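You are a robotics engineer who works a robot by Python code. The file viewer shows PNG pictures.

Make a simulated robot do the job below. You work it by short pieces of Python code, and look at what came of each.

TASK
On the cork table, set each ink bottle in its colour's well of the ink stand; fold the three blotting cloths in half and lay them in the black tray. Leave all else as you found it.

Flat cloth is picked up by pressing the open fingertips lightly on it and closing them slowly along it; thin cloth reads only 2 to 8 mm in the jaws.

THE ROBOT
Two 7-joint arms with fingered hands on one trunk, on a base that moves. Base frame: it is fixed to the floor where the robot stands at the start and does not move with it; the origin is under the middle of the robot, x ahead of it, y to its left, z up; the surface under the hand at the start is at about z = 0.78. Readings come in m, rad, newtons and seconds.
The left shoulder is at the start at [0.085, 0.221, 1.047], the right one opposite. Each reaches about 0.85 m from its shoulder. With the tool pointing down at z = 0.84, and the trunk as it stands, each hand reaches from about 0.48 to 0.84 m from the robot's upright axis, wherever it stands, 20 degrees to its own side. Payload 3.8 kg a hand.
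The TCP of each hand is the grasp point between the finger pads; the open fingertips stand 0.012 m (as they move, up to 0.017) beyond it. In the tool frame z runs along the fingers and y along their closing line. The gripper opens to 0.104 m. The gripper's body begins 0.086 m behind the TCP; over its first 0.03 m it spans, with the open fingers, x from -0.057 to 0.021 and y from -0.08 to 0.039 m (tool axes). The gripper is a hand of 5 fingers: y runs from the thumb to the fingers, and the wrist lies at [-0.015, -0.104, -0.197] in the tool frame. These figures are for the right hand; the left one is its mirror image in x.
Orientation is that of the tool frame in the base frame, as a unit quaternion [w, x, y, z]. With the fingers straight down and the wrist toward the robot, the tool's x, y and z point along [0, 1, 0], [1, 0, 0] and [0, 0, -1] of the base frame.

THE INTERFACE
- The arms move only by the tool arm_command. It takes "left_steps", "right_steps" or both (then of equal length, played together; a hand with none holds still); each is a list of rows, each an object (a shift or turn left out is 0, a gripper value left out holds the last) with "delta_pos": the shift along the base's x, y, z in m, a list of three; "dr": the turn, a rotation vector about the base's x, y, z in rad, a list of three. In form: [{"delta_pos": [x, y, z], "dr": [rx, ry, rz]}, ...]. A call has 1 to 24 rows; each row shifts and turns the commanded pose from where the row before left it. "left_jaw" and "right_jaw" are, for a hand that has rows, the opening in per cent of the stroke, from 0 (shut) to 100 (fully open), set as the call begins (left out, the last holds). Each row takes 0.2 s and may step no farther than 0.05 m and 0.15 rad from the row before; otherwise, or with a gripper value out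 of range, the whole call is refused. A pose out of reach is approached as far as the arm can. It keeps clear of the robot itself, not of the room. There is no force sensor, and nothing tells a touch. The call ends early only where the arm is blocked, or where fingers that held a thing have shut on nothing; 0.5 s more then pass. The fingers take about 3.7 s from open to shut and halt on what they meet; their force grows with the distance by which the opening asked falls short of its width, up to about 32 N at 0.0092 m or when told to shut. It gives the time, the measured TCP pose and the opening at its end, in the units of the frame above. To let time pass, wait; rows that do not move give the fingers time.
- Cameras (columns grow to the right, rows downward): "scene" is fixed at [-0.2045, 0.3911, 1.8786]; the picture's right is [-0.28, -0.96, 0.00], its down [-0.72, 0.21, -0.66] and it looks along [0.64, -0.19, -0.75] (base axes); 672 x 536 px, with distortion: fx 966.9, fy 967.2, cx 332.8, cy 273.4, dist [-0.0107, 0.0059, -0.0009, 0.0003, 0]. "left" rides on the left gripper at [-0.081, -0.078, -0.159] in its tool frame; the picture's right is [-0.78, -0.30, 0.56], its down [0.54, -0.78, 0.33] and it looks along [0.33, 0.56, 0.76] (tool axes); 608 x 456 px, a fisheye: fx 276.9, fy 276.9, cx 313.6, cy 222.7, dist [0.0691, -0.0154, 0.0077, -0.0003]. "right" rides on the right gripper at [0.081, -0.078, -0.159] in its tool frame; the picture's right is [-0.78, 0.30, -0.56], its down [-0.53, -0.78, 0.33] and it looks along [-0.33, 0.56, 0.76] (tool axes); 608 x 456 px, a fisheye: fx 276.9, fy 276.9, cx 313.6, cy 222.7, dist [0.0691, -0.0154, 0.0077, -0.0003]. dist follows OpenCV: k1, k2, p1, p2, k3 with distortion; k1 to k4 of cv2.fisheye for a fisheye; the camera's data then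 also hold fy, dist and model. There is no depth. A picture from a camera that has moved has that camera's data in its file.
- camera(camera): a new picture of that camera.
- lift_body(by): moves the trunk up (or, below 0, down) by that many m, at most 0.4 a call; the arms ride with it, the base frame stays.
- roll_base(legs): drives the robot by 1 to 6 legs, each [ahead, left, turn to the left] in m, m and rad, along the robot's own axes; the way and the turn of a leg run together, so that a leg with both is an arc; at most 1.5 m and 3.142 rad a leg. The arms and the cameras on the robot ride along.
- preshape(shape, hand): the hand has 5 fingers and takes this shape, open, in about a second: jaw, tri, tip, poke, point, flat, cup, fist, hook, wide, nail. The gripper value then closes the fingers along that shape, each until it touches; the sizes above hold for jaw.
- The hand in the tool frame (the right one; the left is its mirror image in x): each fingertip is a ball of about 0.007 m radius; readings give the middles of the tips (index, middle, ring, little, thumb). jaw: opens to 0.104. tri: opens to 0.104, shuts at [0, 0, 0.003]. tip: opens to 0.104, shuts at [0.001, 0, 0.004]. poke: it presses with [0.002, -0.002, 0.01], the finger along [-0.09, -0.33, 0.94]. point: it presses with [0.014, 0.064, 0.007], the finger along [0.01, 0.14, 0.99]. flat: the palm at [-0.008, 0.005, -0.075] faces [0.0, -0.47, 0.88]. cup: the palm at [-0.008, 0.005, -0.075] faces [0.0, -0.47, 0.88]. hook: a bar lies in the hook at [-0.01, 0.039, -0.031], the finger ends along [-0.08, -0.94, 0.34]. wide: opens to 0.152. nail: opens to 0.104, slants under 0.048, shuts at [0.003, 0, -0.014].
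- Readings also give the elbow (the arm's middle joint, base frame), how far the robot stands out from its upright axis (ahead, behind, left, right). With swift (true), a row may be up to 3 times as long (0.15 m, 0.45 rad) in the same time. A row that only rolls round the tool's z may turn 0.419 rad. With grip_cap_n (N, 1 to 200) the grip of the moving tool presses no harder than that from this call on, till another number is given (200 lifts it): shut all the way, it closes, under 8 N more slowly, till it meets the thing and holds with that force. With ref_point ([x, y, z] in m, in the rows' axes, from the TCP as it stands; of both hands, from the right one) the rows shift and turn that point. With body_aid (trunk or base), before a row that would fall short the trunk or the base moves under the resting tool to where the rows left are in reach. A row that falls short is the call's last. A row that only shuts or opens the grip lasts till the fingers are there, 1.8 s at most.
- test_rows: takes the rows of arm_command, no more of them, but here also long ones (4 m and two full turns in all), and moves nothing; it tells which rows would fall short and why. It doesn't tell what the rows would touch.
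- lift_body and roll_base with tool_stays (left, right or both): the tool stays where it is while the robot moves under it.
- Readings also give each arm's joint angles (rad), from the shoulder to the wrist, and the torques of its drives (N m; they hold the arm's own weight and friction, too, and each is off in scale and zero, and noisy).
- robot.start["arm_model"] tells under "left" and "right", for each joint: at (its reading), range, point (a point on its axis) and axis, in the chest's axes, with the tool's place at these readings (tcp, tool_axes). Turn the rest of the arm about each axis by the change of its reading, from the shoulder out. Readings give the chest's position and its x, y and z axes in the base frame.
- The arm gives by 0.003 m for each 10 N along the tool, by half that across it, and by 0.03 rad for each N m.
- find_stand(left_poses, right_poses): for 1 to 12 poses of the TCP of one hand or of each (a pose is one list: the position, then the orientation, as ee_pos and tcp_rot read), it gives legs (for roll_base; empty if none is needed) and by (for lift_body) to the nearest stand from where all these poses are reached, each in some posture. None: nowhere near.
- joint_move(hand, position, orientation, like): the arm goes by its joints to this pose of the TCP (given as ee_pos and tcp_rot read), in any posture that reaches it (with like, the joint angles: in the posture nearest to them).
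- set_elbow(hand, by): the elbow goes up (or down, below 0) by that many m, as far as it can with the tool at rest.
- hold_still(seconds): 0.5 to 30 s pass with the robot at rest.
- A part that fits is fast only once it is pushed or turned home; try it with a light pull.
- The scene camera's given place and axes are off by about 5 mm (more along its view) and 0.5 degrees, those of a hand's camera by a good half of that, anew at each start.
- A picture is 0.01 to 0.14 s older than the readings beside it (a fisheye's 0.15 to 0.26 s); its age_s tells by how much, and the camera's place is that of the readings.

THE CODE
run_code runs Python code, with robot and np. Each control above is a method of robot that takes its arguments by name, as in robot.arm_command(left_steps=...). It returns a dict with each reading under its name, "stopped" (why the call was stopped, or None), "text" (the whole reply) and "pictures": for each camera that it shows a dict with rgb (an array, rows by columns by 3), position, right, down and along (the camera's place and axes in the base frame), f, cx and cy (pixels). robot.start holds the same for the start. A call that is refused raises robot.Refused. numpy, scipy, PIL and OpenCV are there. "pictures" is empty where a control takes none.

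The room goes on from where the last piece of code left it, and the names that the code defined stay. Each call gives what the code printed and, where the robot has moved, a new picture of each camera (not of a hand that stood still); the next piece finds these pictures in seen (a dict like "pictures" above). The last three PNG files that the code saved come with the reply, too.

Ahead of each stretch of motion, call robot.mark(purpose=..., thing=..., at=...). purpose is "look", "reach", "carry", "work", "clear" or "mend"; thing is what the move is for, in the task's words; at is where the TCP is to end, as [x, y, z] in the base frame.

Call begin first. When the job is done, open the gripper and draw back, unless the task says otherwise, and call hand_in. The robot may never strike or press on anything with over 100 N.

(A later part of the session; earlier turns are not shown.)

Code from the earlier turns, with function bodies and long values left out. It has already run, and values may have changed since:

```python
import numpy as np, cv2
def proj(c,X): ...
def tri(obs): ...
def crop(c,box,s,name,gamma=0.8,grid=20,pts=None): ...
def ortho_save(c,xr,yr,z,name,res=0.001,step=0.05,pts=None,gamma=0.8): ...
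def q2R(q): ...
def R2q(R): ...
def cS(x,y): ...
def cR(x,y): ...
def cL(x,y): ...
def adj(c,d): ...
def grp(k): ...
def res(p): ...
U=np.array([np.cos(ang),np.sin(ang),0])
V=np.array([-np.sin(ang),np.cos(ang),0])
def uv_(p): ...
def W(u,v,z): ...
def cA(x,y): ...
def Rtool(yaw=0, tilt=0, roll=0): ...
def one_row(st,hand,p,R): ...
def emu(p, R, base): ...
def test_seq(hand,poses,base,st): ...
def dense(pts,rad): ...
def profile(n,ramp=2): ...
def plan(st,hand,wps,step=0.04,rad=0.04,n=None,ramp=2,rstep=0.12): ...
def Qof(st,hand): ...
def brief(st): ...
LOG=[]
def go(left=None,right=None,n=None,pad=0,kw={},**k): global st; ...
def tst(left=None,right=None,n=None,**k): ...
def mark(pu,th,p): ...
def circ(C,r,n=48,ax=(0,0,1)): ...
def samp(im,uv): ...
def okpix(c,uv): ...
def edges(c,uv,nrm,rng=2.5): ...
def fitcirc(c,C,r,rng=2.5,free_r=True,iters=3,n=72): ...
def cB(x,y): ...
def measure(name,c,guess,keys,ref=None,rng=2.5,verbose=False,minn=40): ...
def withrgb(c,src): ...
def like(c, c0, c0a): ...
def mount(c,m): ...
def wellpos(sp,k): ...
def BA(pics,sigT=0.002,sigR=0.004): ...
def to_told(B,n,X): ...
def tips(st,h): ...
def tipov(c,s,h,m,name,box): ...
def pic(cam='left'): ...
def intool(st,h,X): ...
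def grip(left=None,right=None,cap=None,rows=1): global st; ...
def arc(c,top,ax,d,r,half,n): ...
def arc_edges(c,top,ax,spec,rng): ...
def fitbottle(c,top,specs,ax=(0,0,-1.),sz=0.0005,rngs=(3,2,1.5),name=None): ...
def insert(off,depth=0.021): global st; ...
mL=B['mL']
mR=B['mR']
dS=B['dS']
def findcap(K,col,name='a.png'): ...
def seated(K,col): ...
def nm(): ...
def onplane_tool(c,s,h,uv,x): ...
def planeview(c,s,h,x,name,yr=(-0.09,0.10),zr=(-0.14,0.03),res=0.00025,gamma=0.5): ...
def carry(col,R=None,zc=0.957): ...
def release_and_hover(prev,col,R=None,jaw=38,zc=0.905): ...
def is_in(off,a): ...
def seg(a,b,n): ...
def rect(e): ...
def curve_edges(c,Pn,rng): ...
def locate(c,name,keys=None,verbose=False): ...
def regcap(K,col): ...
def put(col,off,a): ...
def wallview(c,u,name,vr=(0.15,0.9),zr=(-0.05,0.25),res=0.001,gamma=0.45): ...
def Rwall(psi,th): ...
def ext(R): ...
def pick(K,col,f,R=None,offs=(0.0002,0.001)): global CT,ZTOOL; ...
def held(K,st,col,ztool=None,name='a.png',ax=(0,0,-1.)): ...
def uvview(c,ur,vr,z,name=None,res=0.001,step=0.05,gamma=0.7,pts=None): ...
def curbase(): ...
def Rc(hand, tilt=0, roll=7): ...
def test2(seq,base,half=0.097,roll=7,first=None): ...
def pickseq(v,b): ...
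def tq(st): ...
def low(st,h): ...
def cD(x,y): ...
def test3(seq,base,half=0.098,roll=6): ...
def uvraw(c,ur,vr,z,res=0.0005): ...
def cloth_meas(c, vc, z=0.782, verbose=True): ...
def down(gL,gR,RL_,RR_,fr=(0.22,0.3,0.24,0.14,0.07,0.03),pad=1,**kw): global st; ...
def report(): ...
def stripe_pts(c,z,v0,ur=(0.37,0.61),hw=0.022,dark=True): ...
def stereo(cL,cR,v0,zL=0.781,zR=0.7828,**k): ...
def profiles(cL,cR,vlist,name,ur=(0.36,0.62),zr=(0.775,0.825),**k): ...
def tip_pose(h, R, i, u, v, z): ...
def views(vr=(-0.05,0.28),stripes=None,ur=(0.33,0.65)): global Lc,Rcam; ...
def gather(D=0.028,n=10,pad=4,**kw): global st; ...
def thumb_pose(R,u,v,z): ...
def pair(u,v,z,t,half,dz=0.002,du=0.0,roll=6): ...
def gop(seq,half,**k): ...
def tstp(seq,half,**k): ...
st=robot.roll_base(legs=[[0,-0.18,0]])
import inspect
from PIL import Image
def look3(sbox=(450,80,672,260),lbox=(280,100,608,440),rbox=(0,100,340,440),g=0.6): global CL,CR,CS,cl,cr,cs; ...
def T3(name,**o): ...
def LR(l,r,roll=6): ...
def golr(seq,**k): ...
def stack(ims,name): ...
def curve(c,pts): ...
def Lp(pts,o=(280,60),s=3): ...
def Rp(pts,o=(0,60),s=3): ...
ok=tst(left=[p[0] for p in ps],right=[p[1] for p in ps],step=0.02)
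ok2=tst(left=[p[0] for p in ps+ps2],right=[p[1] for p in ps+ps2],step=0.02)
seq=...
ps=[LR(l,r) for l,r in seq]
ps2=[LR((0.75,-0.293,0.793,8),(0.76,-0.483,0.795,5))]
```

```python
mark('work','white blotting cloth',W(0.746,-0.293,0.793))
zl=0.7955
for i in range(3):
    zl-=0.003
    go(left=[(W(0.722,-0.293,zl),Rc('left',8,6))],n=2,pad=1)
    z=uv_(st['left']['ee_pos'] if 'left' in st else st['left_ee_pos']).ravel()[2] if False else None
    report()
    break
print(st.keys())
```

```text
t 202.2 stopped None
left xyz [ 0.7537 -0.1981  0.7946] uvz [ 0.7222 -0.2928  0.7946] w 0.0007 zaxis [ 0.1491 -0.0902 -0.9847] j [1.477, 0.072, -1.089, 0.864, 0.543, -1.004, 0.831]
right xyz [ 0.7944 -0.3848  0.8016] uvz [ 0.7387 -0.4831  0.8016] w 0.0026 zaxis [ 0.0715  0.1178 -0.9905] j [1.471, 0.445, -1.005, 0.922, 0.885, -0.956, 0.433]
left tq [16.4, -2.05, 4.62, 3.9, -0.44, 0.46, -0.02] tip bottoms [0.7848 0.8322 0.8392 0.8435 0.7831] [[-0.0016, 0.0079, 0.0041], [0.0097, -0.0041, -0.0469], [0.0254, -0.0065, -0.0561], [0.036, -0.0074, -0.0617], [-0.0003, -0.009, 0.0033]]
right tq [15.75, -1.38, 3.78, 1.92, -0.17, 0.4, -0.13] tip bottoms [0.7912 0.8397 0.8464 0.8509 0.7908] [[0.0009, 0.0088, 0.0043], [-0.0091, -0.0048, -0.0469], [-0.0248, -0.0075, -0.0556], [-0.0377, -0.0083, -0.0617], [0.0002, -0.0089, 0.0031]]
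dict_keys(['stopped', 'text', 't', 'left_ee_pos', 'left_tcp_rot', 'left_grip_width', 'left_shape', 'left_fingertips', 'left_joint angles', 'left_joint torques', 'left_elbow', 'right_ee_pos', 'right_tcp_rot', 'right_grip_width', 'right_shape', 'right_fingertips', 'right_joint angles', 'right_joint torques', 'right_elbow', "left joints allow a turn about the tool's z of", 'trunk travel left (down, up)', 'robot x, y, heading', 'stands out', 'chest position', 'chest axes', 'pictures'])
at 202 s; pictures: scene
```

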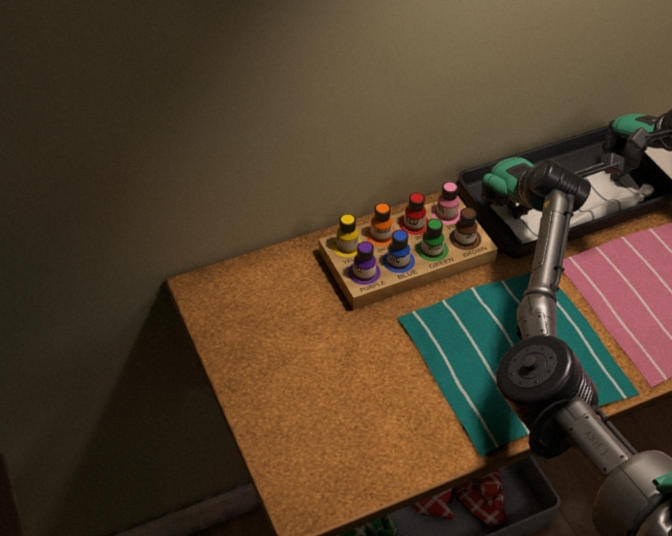

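```python
import io,contextlib
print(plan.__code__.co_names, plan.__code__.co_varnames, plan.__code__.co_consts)
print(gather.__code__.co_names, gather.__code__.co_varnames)
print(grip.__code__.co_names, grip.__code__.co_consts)
print(LOG[-1] if len(str(LOG[-1]))<1500 else str(LOG[-1])[:1500])
print(st['text'][:1500])
```

```text
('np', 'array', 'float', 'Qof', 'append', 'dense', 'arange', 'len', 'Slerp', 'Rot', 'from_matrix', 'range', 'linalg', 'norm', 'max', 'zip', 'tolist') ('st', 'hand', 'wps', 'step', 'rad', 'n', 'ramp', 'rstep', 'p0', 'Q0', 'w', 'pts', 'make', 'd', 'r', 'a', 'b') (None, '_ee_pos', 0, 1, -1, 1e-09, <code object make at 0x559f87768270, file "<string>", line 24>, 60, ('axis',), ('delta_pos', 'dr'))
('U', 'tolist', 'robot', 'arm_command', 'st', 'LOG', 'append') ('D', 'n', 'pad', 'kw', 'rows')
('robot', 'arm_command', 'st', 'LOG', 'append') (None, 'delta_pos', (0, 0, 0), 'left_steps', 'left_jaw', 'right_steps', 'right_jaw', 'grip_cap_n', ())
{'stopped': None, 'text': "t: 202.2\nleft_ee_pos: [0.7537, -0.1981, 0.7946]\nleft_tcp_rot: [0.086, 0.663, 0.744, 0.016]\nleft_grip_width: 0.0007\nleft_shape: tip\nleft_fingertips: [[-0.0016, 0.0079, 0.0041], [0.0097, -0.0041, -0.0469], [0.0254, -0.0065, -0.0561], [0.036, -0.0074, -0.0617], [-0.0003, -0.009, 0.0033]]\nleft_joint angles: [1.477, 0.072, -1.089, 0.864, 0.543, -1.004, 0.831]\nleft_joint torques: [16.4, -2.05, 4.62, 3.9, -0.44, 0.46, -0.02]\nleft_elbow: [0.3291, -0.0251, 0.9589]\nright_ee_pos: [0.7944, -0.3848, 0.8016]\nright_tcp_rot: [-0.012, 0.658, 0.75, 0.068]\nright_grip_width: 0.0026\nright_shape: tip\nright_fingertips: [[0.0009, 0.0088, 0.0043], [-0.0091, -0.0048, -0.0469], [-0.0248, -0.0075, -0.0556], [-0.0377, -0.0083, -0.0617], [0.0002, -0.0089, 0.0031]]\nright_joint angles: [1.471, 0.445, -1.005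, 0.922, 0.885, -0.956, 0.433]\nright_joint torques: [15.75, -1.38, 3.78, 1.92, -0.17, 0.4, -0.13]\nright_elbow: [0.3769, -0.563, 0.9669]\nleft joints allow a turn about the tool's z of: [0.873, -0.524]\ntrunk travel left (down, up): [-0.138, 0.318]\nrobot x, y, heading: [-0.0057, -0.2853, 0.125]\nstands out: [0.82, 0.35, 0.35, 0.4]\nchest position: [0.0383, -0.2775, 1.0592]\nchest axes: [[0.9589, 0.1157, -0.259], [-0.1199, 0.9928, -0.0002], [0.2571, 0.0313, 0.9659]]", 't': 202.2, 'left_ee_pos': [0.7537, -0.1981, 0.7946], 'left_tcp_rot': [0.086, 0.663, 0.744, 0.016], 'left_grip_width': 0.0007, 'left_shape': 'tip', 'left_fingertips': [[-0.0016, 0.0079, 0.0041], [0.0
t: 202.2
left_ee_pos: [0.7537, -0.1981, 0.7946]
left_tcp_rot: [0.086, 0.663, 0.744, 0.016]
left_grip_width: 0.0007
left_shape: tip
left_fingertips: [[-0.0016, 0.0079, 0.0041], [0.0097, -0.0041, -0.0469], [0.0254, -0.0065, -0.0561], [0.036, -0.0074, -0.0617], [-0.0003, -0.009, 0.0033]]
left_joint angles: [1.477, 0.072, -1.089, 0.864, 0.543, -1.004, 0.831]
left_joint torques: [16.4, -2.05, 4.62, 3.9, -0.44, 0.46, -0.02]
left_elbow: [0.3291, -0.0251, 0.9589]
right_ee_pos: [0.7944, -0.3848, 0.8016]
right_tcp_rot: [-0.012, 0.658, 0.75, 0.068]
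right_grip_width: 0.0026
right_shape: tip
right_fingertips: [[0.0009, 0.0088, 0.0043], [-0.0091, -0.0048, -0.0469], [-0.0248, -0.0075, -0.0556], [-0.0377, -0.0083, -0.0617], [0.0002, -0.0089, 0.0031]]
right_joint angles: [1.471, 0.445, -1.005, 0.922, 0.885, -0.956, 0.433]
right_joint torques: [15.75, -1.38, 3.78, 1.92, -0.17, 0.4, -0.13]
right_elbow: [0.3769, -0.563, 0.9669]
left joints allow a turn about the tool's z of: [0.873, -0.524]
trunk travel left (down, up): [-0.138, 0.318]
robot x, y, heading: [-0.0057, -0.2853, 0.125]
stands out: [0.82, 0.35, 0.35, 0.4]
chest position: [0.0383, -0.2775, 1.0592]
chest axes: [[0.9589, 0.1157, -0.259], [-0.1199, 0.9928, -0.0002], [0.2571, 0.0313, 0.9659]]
at 202 s; pictures: none, as the robot has not moved
```

```python
for s in LOG[-24:]:
    print(s['t'],np.round(uv_(np.array(s['left_ee_pos'])),4),s['left_grip_width'],s['left_joint torques'][0],s['left_joint torques'][5],'|',np.round(uv_(np.array(s['right_ee_pos'])),4),s['right_grip_width'],s['right_joint torques'][0],s['right_joint torques'][5])
```

```text
142.4 [[0.4802 0.217  0.7923]] 0.0348 6.6 0.24 | [[0.4807 0.0186 0.7949]] 0.034 12.81 0.35
146.1 [[0.4793 0.2164 0.7919]] 0.0 6.83 0.4 | [[0.4795 0.0191 0.7946]] 0.0 13.88 0.21
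148.1 [[0.4806 0.2169 0.8013]] 0.05 7.67 0.51 | [[0.4804 0.0185 0.8045]] 0.0511 14.47 0.36
149.8 [[0.4787 0.2168 0.7924]] 0.057 6.02 0.16 | [[0.4893 0.0208 0.7949]] 0.0566 12.42 0.0
153.1 [[0.5056 0.2162 0.7912]] 0.0067 7.69 0.62 | [[0.5157 0.0208 0.7945]] 0.0107 14.08 0.42
154.9 [[0.5065 0.2167 0.8233]] 0.0 8.89 0.53 | [[0.5173 0.0207 0.8251]] 0.0019 16.03 0.44
158.5 [[0.5066 0.2167 0.8231]] 0.0973 8.78 0.53 | [[0.5174 0.0206 0.8248]] 0.0969 15.81 0.42
163.1 [[0.4701 0.2104 0.7979]] 0.0973 6.69 0.33 | [[0.4987 0.018  0.8005]] 0.1014 13.2 0.41
166.4 [[0.4157 0.2176 0.8107]] 0.0992 4.9 0.5 | [[0.4191 0.0256 0.8132]] 0.0992 13.24 0.26
169.0 [[0.4727 0.2158 0.8078]] 0.0359 7.47 0.49 | [[0.4744 0.0203 0.8094]] 0.0366 15.05 0.42
170.3 [[0.4783 0.2132 0.8106]] 0.0525 8.0 0.48 | [[0.494  0.0252 0.8146]] 0.0418 15.9 0.54
171.6 [[0.4776 0.2125 0.7919]] 0.0525 5.68 0.02 | [[0.4952 0.0253 0.7947]] 0.0425 12.95 0.25
173.1 [[0.4771 0.2126 0.7919]] 0.0137 5.64 0.06 | [[0.4948 0.026  0.7933]] 0.0104 13.42 0.15
173.9 [[0.4773 0.2125 0.7926]] 0.0085 4.96 -0.07 | [[0.4933 0.0265 0.7939]] 0.0059 13.41 -0.04
176.2 [[0.4773 0.2122 0.8264]] 0.0063 7.68 0.52 | [[0.496  0.0251 0.8288]] 0.0041 15.33 0.5
178.7 [[0.5103 0.2061 0.9459]] 0.0022 7.55 0.63 | [[0.5095 0.0147 0.9471]] 0.0019 15.81 0.49
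187.5 [[ 0.7777 -0.2954  0.9251]] 0.0019 17.88 0.47 | [[ 0.7774 -0.4868  0.9267]] 0.0019 19.02 1.06
190.4 [[ 0.7773 -0.2796  0.9034]] 0.0019 18.12 0.43 | [[ 0.778  -0.471   0.9064]] 0.0019 18.96 0.87
192.8 [[ 0.7357 -0.2822  0.9031]] 0.0019 17.04 0.47 | [[ 0.7762 -0.4693  0.9017]] 0.0019 18.73 0.98
196.5 [[ 0.6769 -0.2859  0.8265]] 0.0019 16.27 0.42 | [[ 0.6887 -0.4759  0.8279]] 0.0019 16.73 0.9
197.9 [[ 0.6738 -0.2866  0.8239]] 0.0274 15.6 0.46 | [[ 0.6853 -0.4761  0.8248]] 0.0292 17.23 0.91
200.2 [[ 0.7223 -0.2924  0.8029]] 0.0007 17.54 0.48 | [[ 0.739  -0.482   0.8053]] 0.0022 19.81 0.89
201.5 [[ 0.721  -0.293   0.7959]] 0.0007 17.62 0.5 | [[ 0.7386 -0.4833  0.8015]] 0.0026 15.31 0.6
202.2 [[ 0.7222 -0.2928  0.7946]] 0.0007 16.4 0.46 | [[ 0.7387 -0.4831  0.8016]] 0.0026 15.75 0.4
at 202 s; pictures: none, as the robot has not moved
```

```python
def rel(dl,dr_,pad=1,**kw):
    global st
    def rows(ds):
        return [{'delta_pos':(d[0]*U+d[1]*V+np.array([0,0,d[2]])).tolist()} for d in ds]+[{'delta_pos':[0,0,0]}]*pad
    a={}
    if dl is not None: a['left_steps']=rows(dl)
    if dr_ is not None: a['right_steps']=rows(dr_)
    st=robot.arm_command(**a,**kw); LOG.append(st); return st
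print(U,V)
fr=np.array([0.08,0.15,0.18,0.18,0.18,0.15,0.08])
rel([(0.024*f,0,-0.0015 if i==0 else 0) for i,f in enumerate(fr)],[(0.012*f,0,0) for f in fr],pad=2)
report()
look3(sbox=(450,100,672,280),lbox=(280,60,608,400),rbox=(0,60,340,400))
```

```text
[0.9918 0.1278 0.    ] [-0.1278  0.9918  0.    ]
t 205.2 stopped None
left xyz [ 0.7783 -0.1951  0.7923] uvz [ 0.747  -0.2929  0.7923] w 0.0019 zaxis [ 0.1448 -0.092  -0.9852] j [1.567, -0.051, -1.126, 0.562, 0.649, -0.876, 0.726]
right xyz [ 0.8058 -0.3836  0.8014] uvz [ 0.7502 -0.4834  0.8014] w 0.0037 zaxis [ 0.0715  0.1178 -0.9905] j [1.503, 0.389, -1.0, 0.808, 0.902, -0.934, 0.375]
left tq [16.17, -1.68, 2.95, 3.34, -0.39, 0.52, 0.0] tip bottoms [0.7825 0.8299 0.837  0.8412 0.7812] [[-0.0016, 0.0079, 0.0041], [0.0097, -0.0041, -0.0469], [0.0254, -0.0065, -0.0561], [0.036, -0.0074, -0.0617], [0.0001, -0.0101, 0.0028]]
right tq [16.89, -0.51, 3.18, 3.15, -0.18, 0.76, -0.25] tip bottoms [0.791  0.8395 0.8462 0.8507 0.7912] [[0.0009, 0.0088, 0.0043], [-0.0091, -0.0048, -0.0469], [-0.0248, -0.0075, -0.0556], [-0.0377, -0.0083, -0.0617], [0.0, -0.0087, 0.0025]]
at 205 s; pictures: scene, right, left, a.png, b.png, c.png
```

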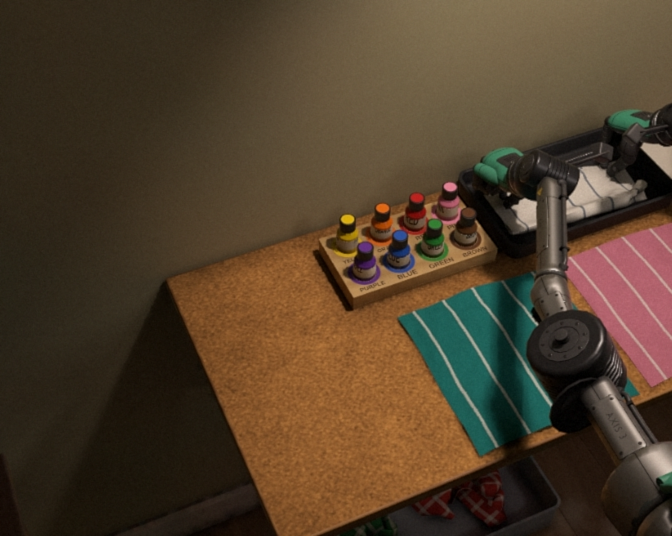

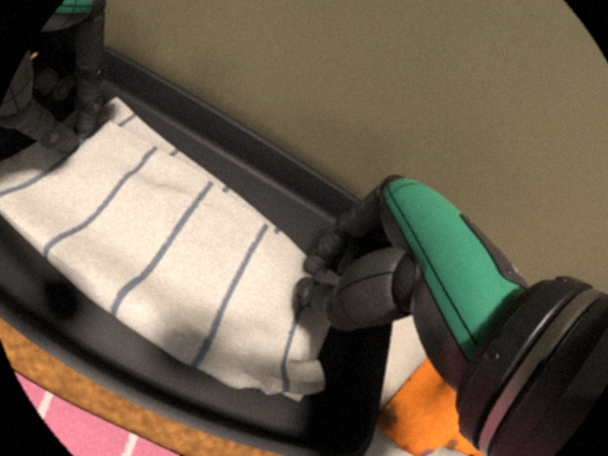

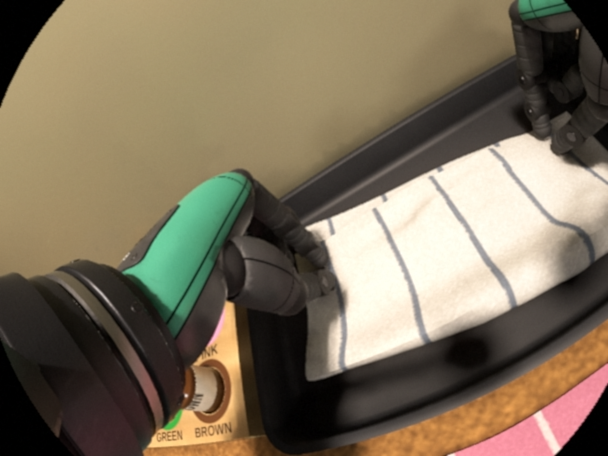

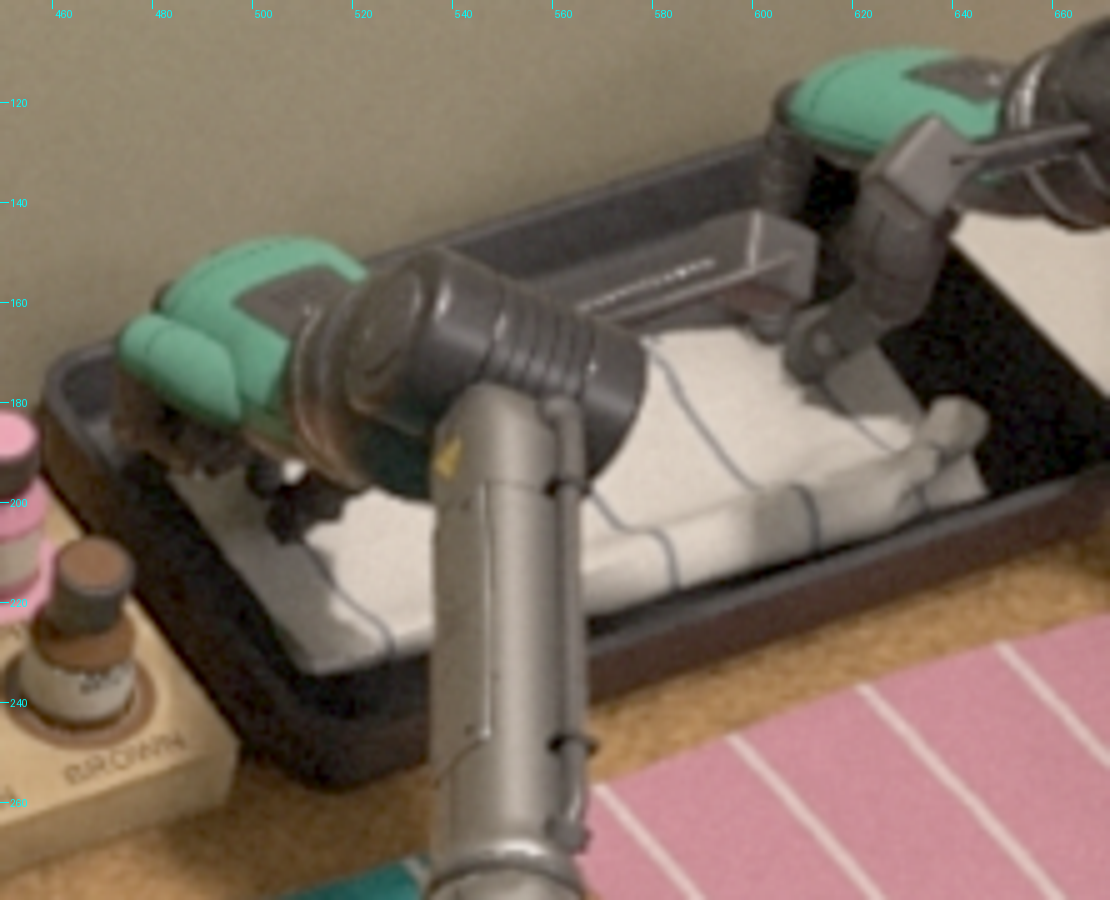

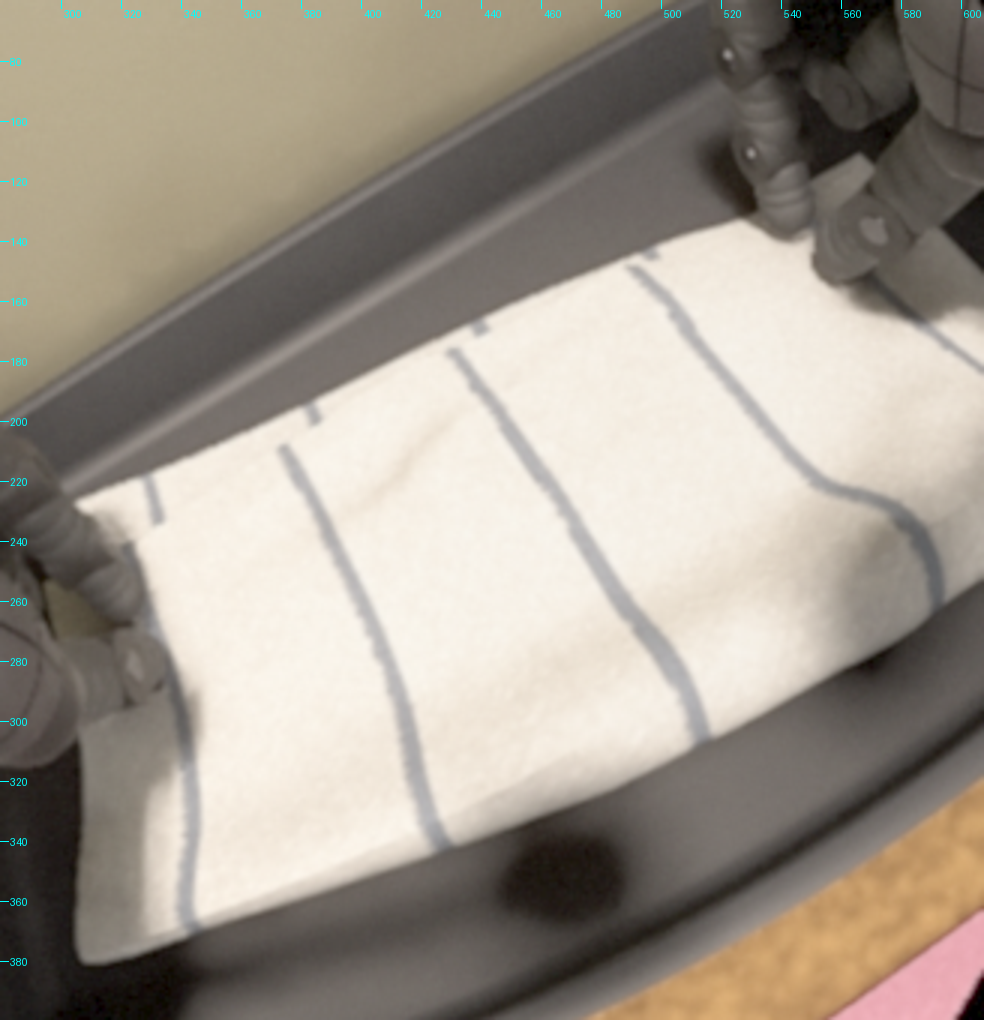

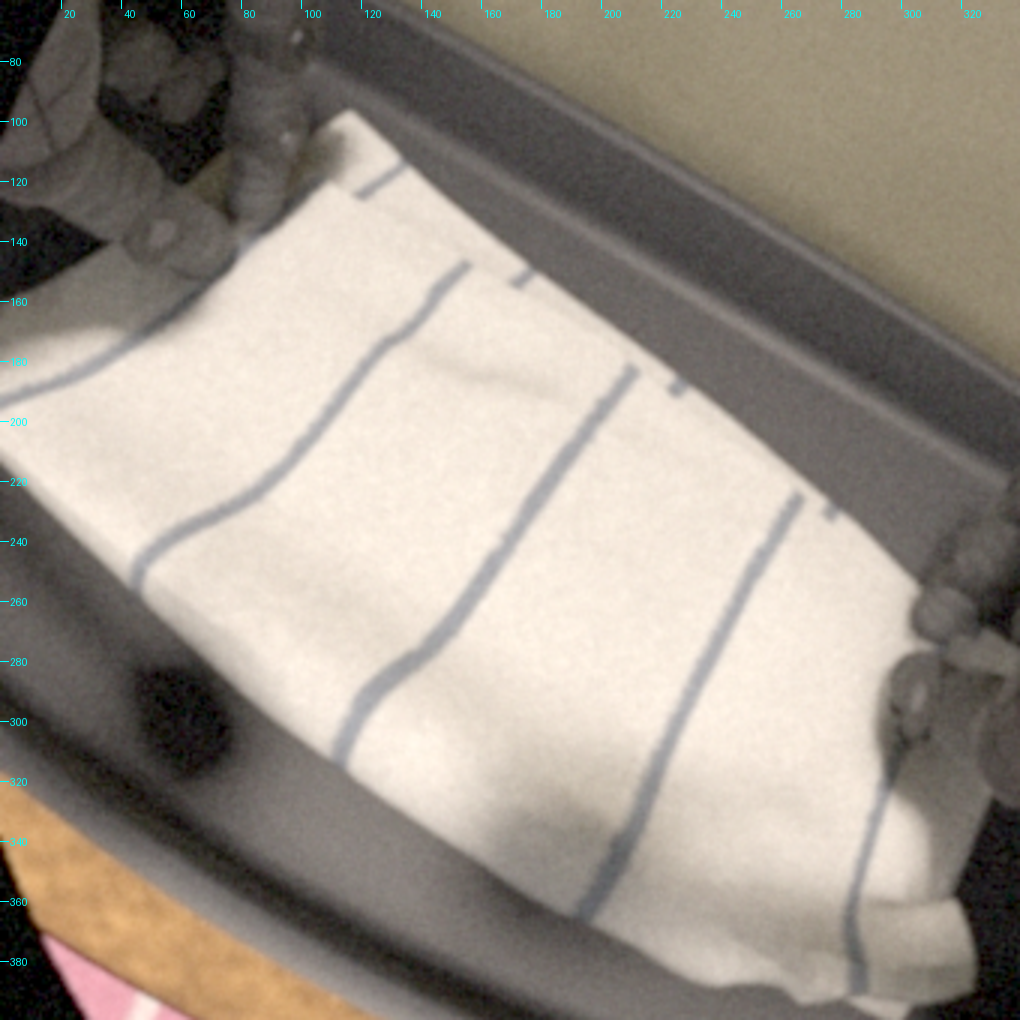

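```python
VP=-0.421
mark('clear','white blotting cloth',W(0.73,-0.295,0.84))
a=[((0.746,-0.293,0.812,9),(0.749,-0.484,0.819,6))]
b=[((0.725,-0.296,0.85,9),(0.728,-0.487,0.853,7)),
   ((0.63,-0.31,0.862,5),(0.63,-0.502,0.864,5)),
   ((0.52,VP+0.096,0.845,1),(0.52,VP-0.096,0.847,1)),
   ((0.488,VP+0.096,0.815,0),(0.488,VP-0.096,0.817,0))]
ps=[LR(l,r) for l,r in a+b]
if tst(left=[p[0] for p in ps],right=[p[1] for p in ps],step=0.035):
    golr(a,n=2)
    mark('reach','pink blotting cloth',W(0.488,VP+0.096,0.79))
    golr(b,step=0.04,pad=2,kw=dict(left_jaw=44,right_jaw=44))
    report()
    cs=pic('scene'); cl=pic('left'); cr=pic('right')
    CL=mount(cl,mL); CR=mount(cr,mR); CS=adj(cs,dS)
    a_=uvview(CL,(0.33,0.84),(-0.6,-0.22),0.7815,res=0.0007)
    b_=uvview(CR,(0.33,0.84),(-0.6,-0.22),0.7837,res=0.0007)
    Image.fromarray(np.hstack([np.asarray(a_),np.asarray(b_)])).save('a.png')
```

```text
12 rows: every row is in reach
t 209.2 stopped None
left xyz [ 0.5248 -0.2596  0.8149] uvz [ 0.4873 -0.3245  0.8149] w 0.0437 zaxis [ 0.0164 -0.0994 -0.9949] j [1.34, 0.367, -1.201, 1.897, 0.555, -1.625, 1.316]
right xyz [ 0.5493 -0.4503  0.817 ] uvz [ 0.4873 -0.5168  0.817 ] w 0.0462 zaxis [-0.0098  0.1097 -0.9939] j [1.157, 1.258, -0.955, 2.157, 0.951, -1.143, 0.939]
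left tq [13.2, -2.09, 7.12, 3.08, -0.59, 0.23, -0.03] tip bottoms [0.8043 0.8536 0.8611 0.8656 0.8045] [[0.0008, 0.0304, 0.0036], [0.0097, -0.0041, -0.0469], [0.0254, -0.0065, -0.0561], [0.036, -0.0074, -0.0617], [0.0001, -0.0307, 0.0033]]
right tq [11.2, 2.79, 7.01, 1.3, -0.49, 0.61, -0.17] tip bottoms [0.8061 0.8556 0.8625 0.8671 0.8074] [[0.0001, 0.0304, 0.0041], [-0.0091, -0.0048, -0.0469], [-0.0248, -0.0075, -0.0556], [-0.0377, -0.0083, -0.0617], [0.0001, -0.0315, 0.0025]]
at 209 s; pictures: scene, right, left, a.png
```

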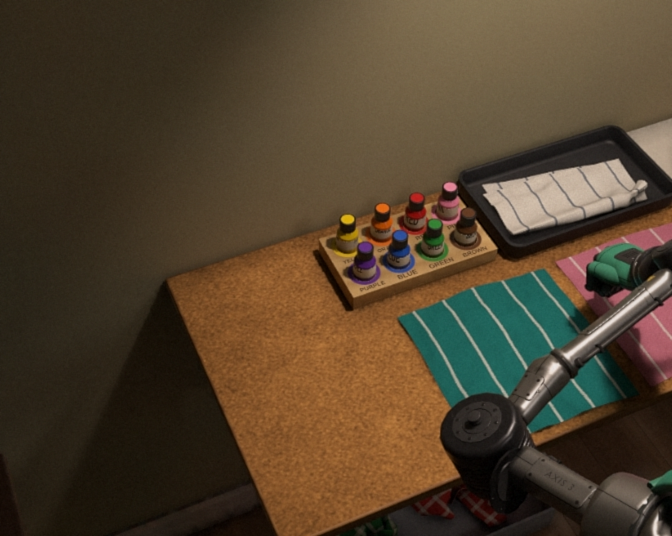

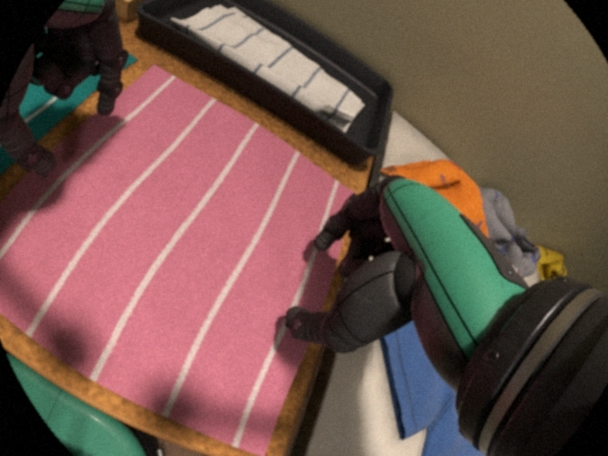

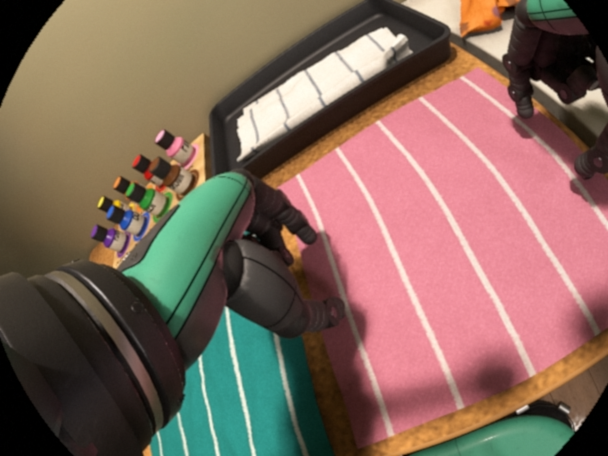

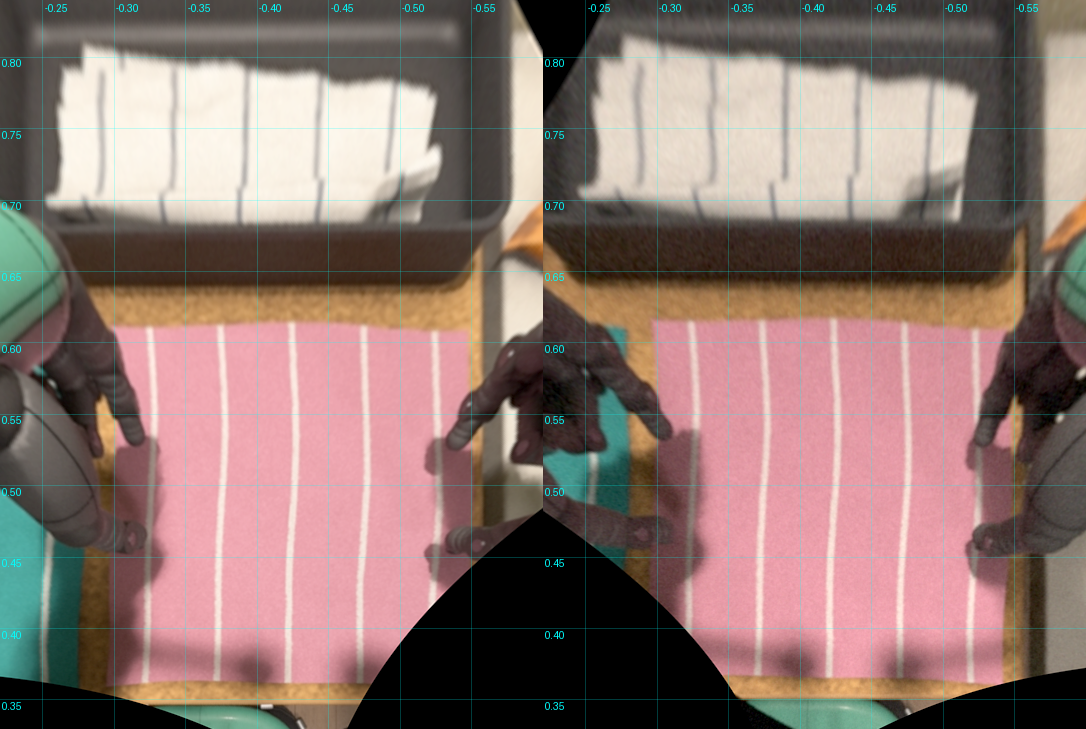

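```python
UP=0.486
gL=W(UP,VP+0.096,0.7885); gR=W(UP,VP-0.096,0.7907)
down(gL,gR,Rc('left',0,6),Rc('right',0,6),pad=1)
report()
```

```text
t 211.1 stopped None
left xyz [ 0.5231 -0.2604  0.7925] uvz [ 0.4855 -0.3251  0.7925] w 0.047 zaxis [ 0.0129 -0.1095 -0.9939] j [1.299, 0.375, -1.22, 1.885, 0.522, -1.58, 1.323]
right xyz [ 0.5492 -0.4508  0.7948] uvz [ 0.4871 -0.5173  0.7948] w 0.044 zaxis [-0.0036  0.1017 -0.9948] j [1.115, 1.248, -0.977, 2.143, 0.89, -1.107, 0.955]
left tq [9.81, -1.18, 4.45, 1.87, -0.17, -0.01, -0.1] tip bottoms [0.782  0.8311 0.8385 0.8429 0.7823] [[-0.0011, 0.0293, 0.0036], [0.0097, -0.0041, -0.0469], [0.0254, -0.0065, -0.0561], [0.036, -0.0074, -0.0617], [0.0001, -0.0307, 0.0033]]
right tq [7.55, 2.6, 4.04, 1.82, 0.16, 0.34, -0.24] tip bottoms [0.784  0.8335 0.8405 0.8453 0.785 ] [[0.0001, 0.0304, 0.0041], [-0.0091, -0.0048, -0.0469], [-0.0248, -0.0075, -0.0556], [-0.0377, -0.0083, -0.0617], [0.0001, -0.0315, 0.0025]]
at 211 s; pictures: scene, right, left
```

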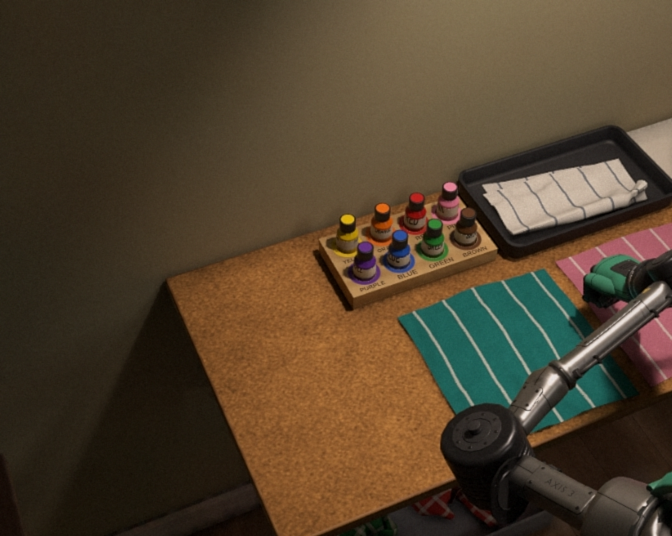

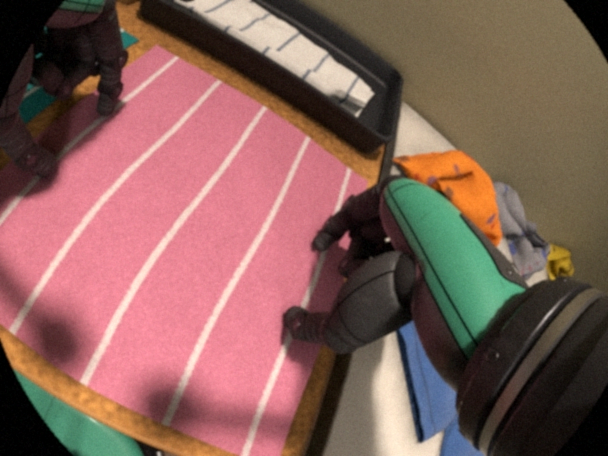

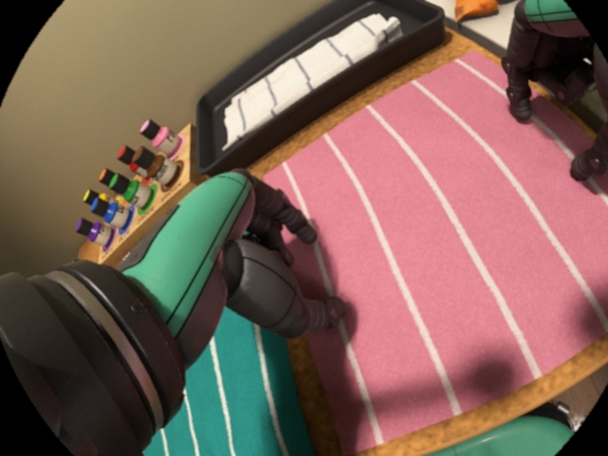

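```python
mark('work','pink blotting cloth',W(UP,VP+0.096,0.79))
grip(left=12,right=12,rows=2)
report()
def lookp(vr,z=(0.7815,0.7837),ur=(0.33,0.65)):
    global cs,cl,cr,CL,CR,CS
    cl=pic('left'); cr=pic('right'); CL=mount(cl,mL); CR=mount(cr,mR)
    a_=uvview(CL,ur,vr,z[0],res=0.0006); b_=uvview(CR,ur,vr,z[1],res=0.0006)
    Image.fromarray(np.hstack([np.asarray(a_),np.asarray(b_)])).save('a.png')
    crop(cl,(270,60,608,380),3,'b.png',gamma=0.6); crop(cr,(0,60,360,380),3,'c.png',gamma=0.6)
lookp((-0.58,-0.26))
```

```text
t 212.9 stopped stopped in row 2 (left hand): the held thing left the tool; the commanded pose is now the measured one
left xyz [ 0.5246 -0.2601  0.7925] uvz [ 0.4871 -0.325   0.7925] w 0.0111 zaxis [ 0.0172 -0.1106 -0.9937] j [1.3, 0.375, -1.222, 1.885, 0.515, -1.58, 1.325]
right xyz [ 0.5491 -0.45    0.7954] uvz [ 0.4871 -0.5165  0.7954] w 0.0089 zaxis [-0.0107  0.1027 -0.9947] j [1.119, 1.246, -0.976, 2.143, 0.897, -1.112, 0.953]
left tq [10.84, -1.57, 4.78, 2.82, 0.03, -0.07, -0.1] tip bottoms [0.7817 0.831  0.8373 0.8425 0.7823] [[-0.0011, 0.0109, 0.004], [0.0097, -0.0041, -0.0469], [0.0247, -0.0067, -0.0549], [0.0361, -0.0076, -0.0614], [0.0004, -0.0124, 0.0031]]
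right tq [9.17, 2.77, 5.76, 1.06, -0.41, 0.36, -0.25] tip bottoms [0.7878 0.8451 0.8506 0.8538 0.7871] [[0.0031, 0.0055, 0.0009], [-0.0093, -0.0027, -0.058], [-0.0246, -0.0063, -0.0651], [-0.037, -0.0059, -0.0696], [0.0017, -0.0104, 0.0015]]
at 213 s; pictures: scene, right, left, a.png, b.png, c.png
```

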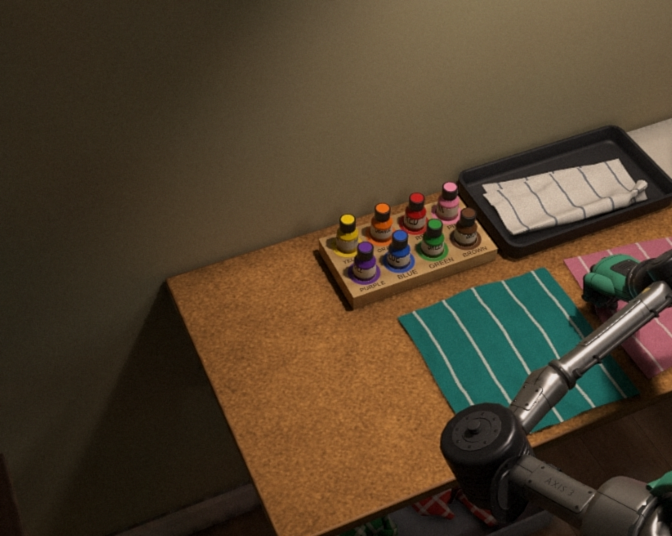

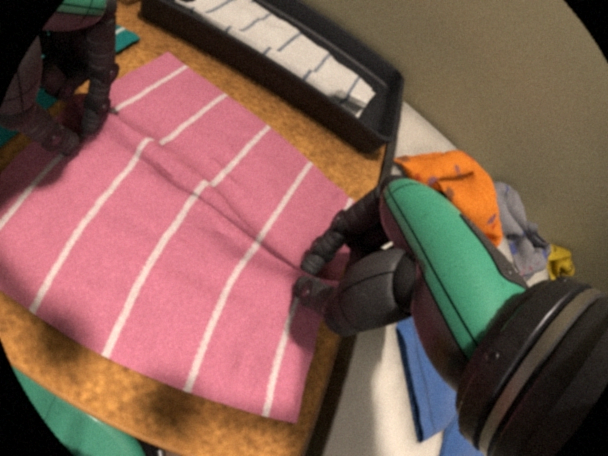

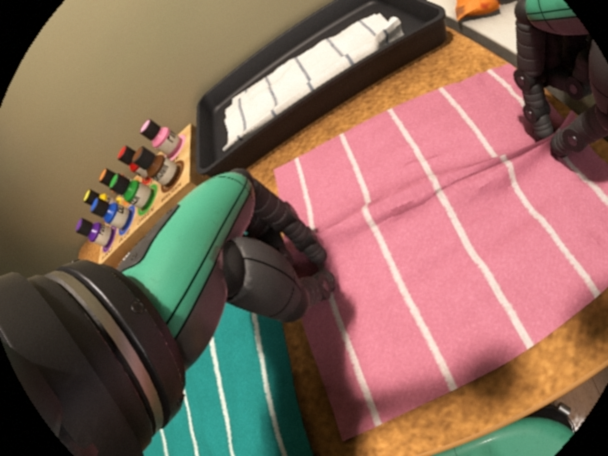

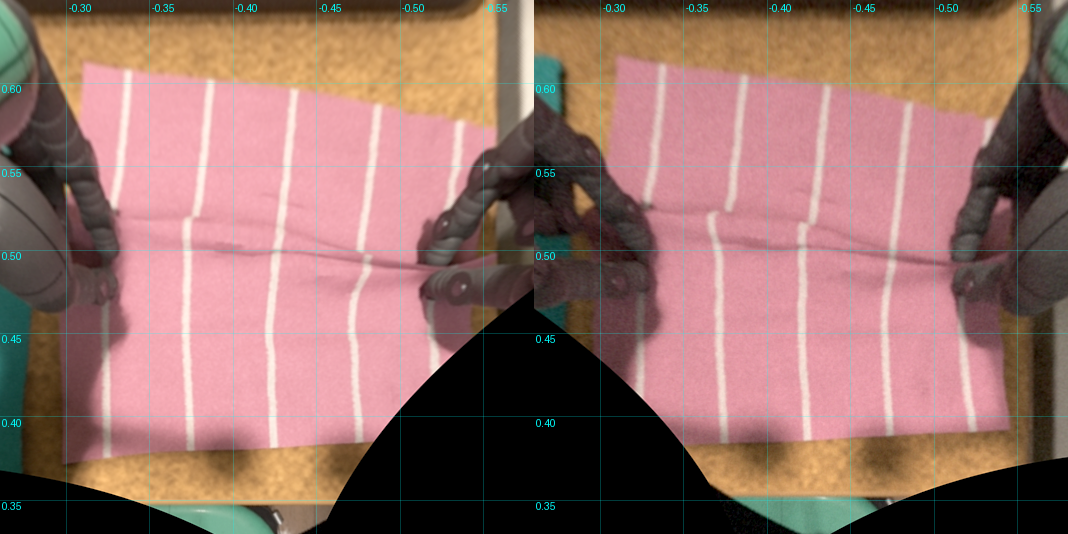

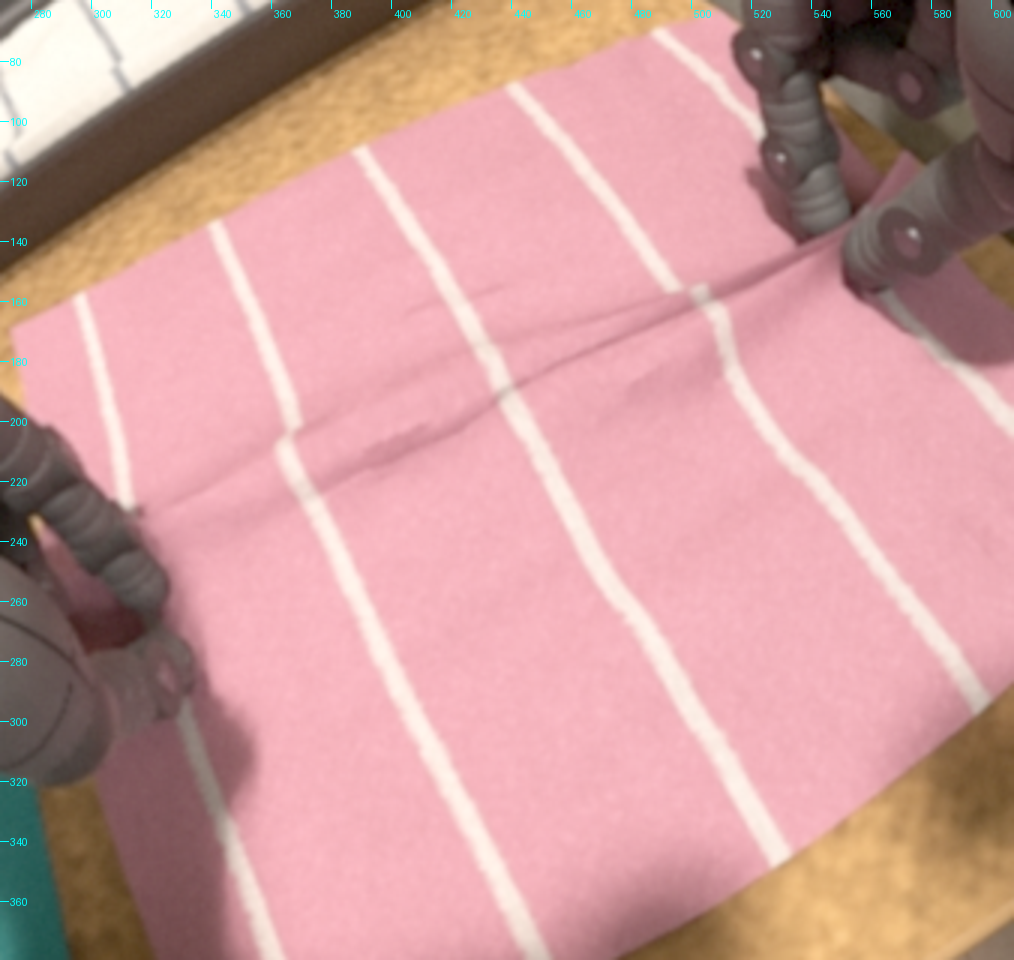

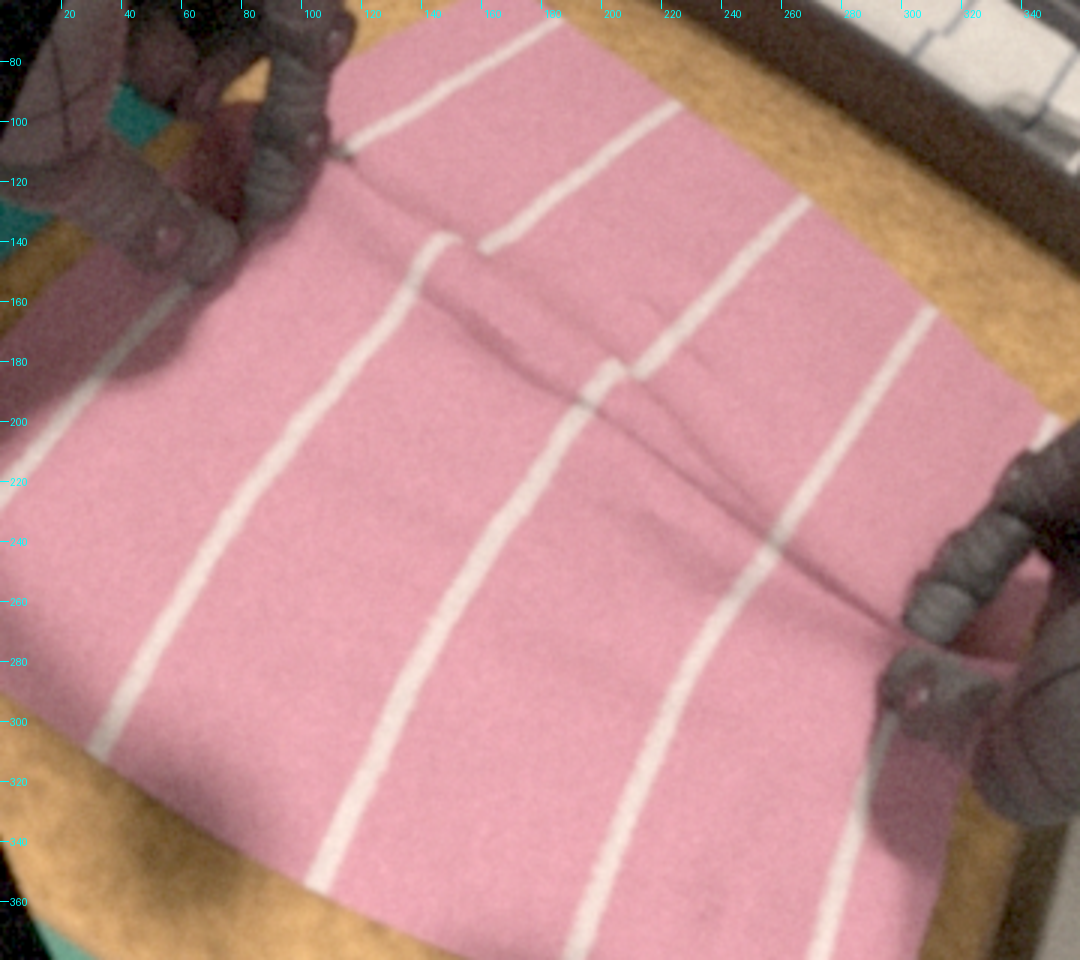

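```python
mark('mend','pink blotting cloth',W(0.492,VP+0.096,0.79))
rel([(0,0,0.007),(0,0,0.009),(0.002,0,0.005),(0.002,0,0.002),(0.001,0,0)],[(0,0,0)]*5,pad=3,left_jaw=54,right_jaw=0,grip_cap_n=15)
report()
lookp((-0.58,-0.26))
```

```text
t 215.6 stopped None
left xyz [ 0.5297 -0.2596  0.8132] uvz [ 0.4922 -0.3251  0.8132] w 0.0581 zaxis [ 0.0142 -0.108  -0.994 ] j [1.33, 0.36, -1.187, 1.876, 0.552, -1.611, 1.3]
right xyz [ 0.5496 -0.4489  0.7962] uvz [ 0.4877 -0.5154  0.7962] w 0.0056 zaxis [-0.0082  0.1056 -0.9944] j [1.119, 1.244, -0.976, 2.143, 0.895, -1.112, 0.955]
left tq [12.76, -0.99, 6.96, 3.7, -0.68, 0.33, -0.01] tip bottoms [0.8021 0.8527 0.8581 0.8633 0.8028] [[0.0004, 0.0352, 0.0041], [0.0078, -0.0034, -0.0476], [0.0247, -0.0067, -0.0549], [0.0361, -0.0076, -0.0614], [-0.0005, -0.0369, 0.0035]]
right tq [8.93, 3.89, 5.4, 0.8, -0.41, -0.13, -0.39] tip bottoms [0.7865 0.8471 0.8515 0.8559 0.7877] [[0.0022, 0.0054, 0.003], [-0.0086, -0.0022, -0.0592], [-0.0245, -0.0046, -0.0653], [-0.0376, -0.0063, -0.0711], [-0.0041, -0.0082, 0.001]]
at 216 s; pictures: scene, left, a.png, b.png, c.png
```

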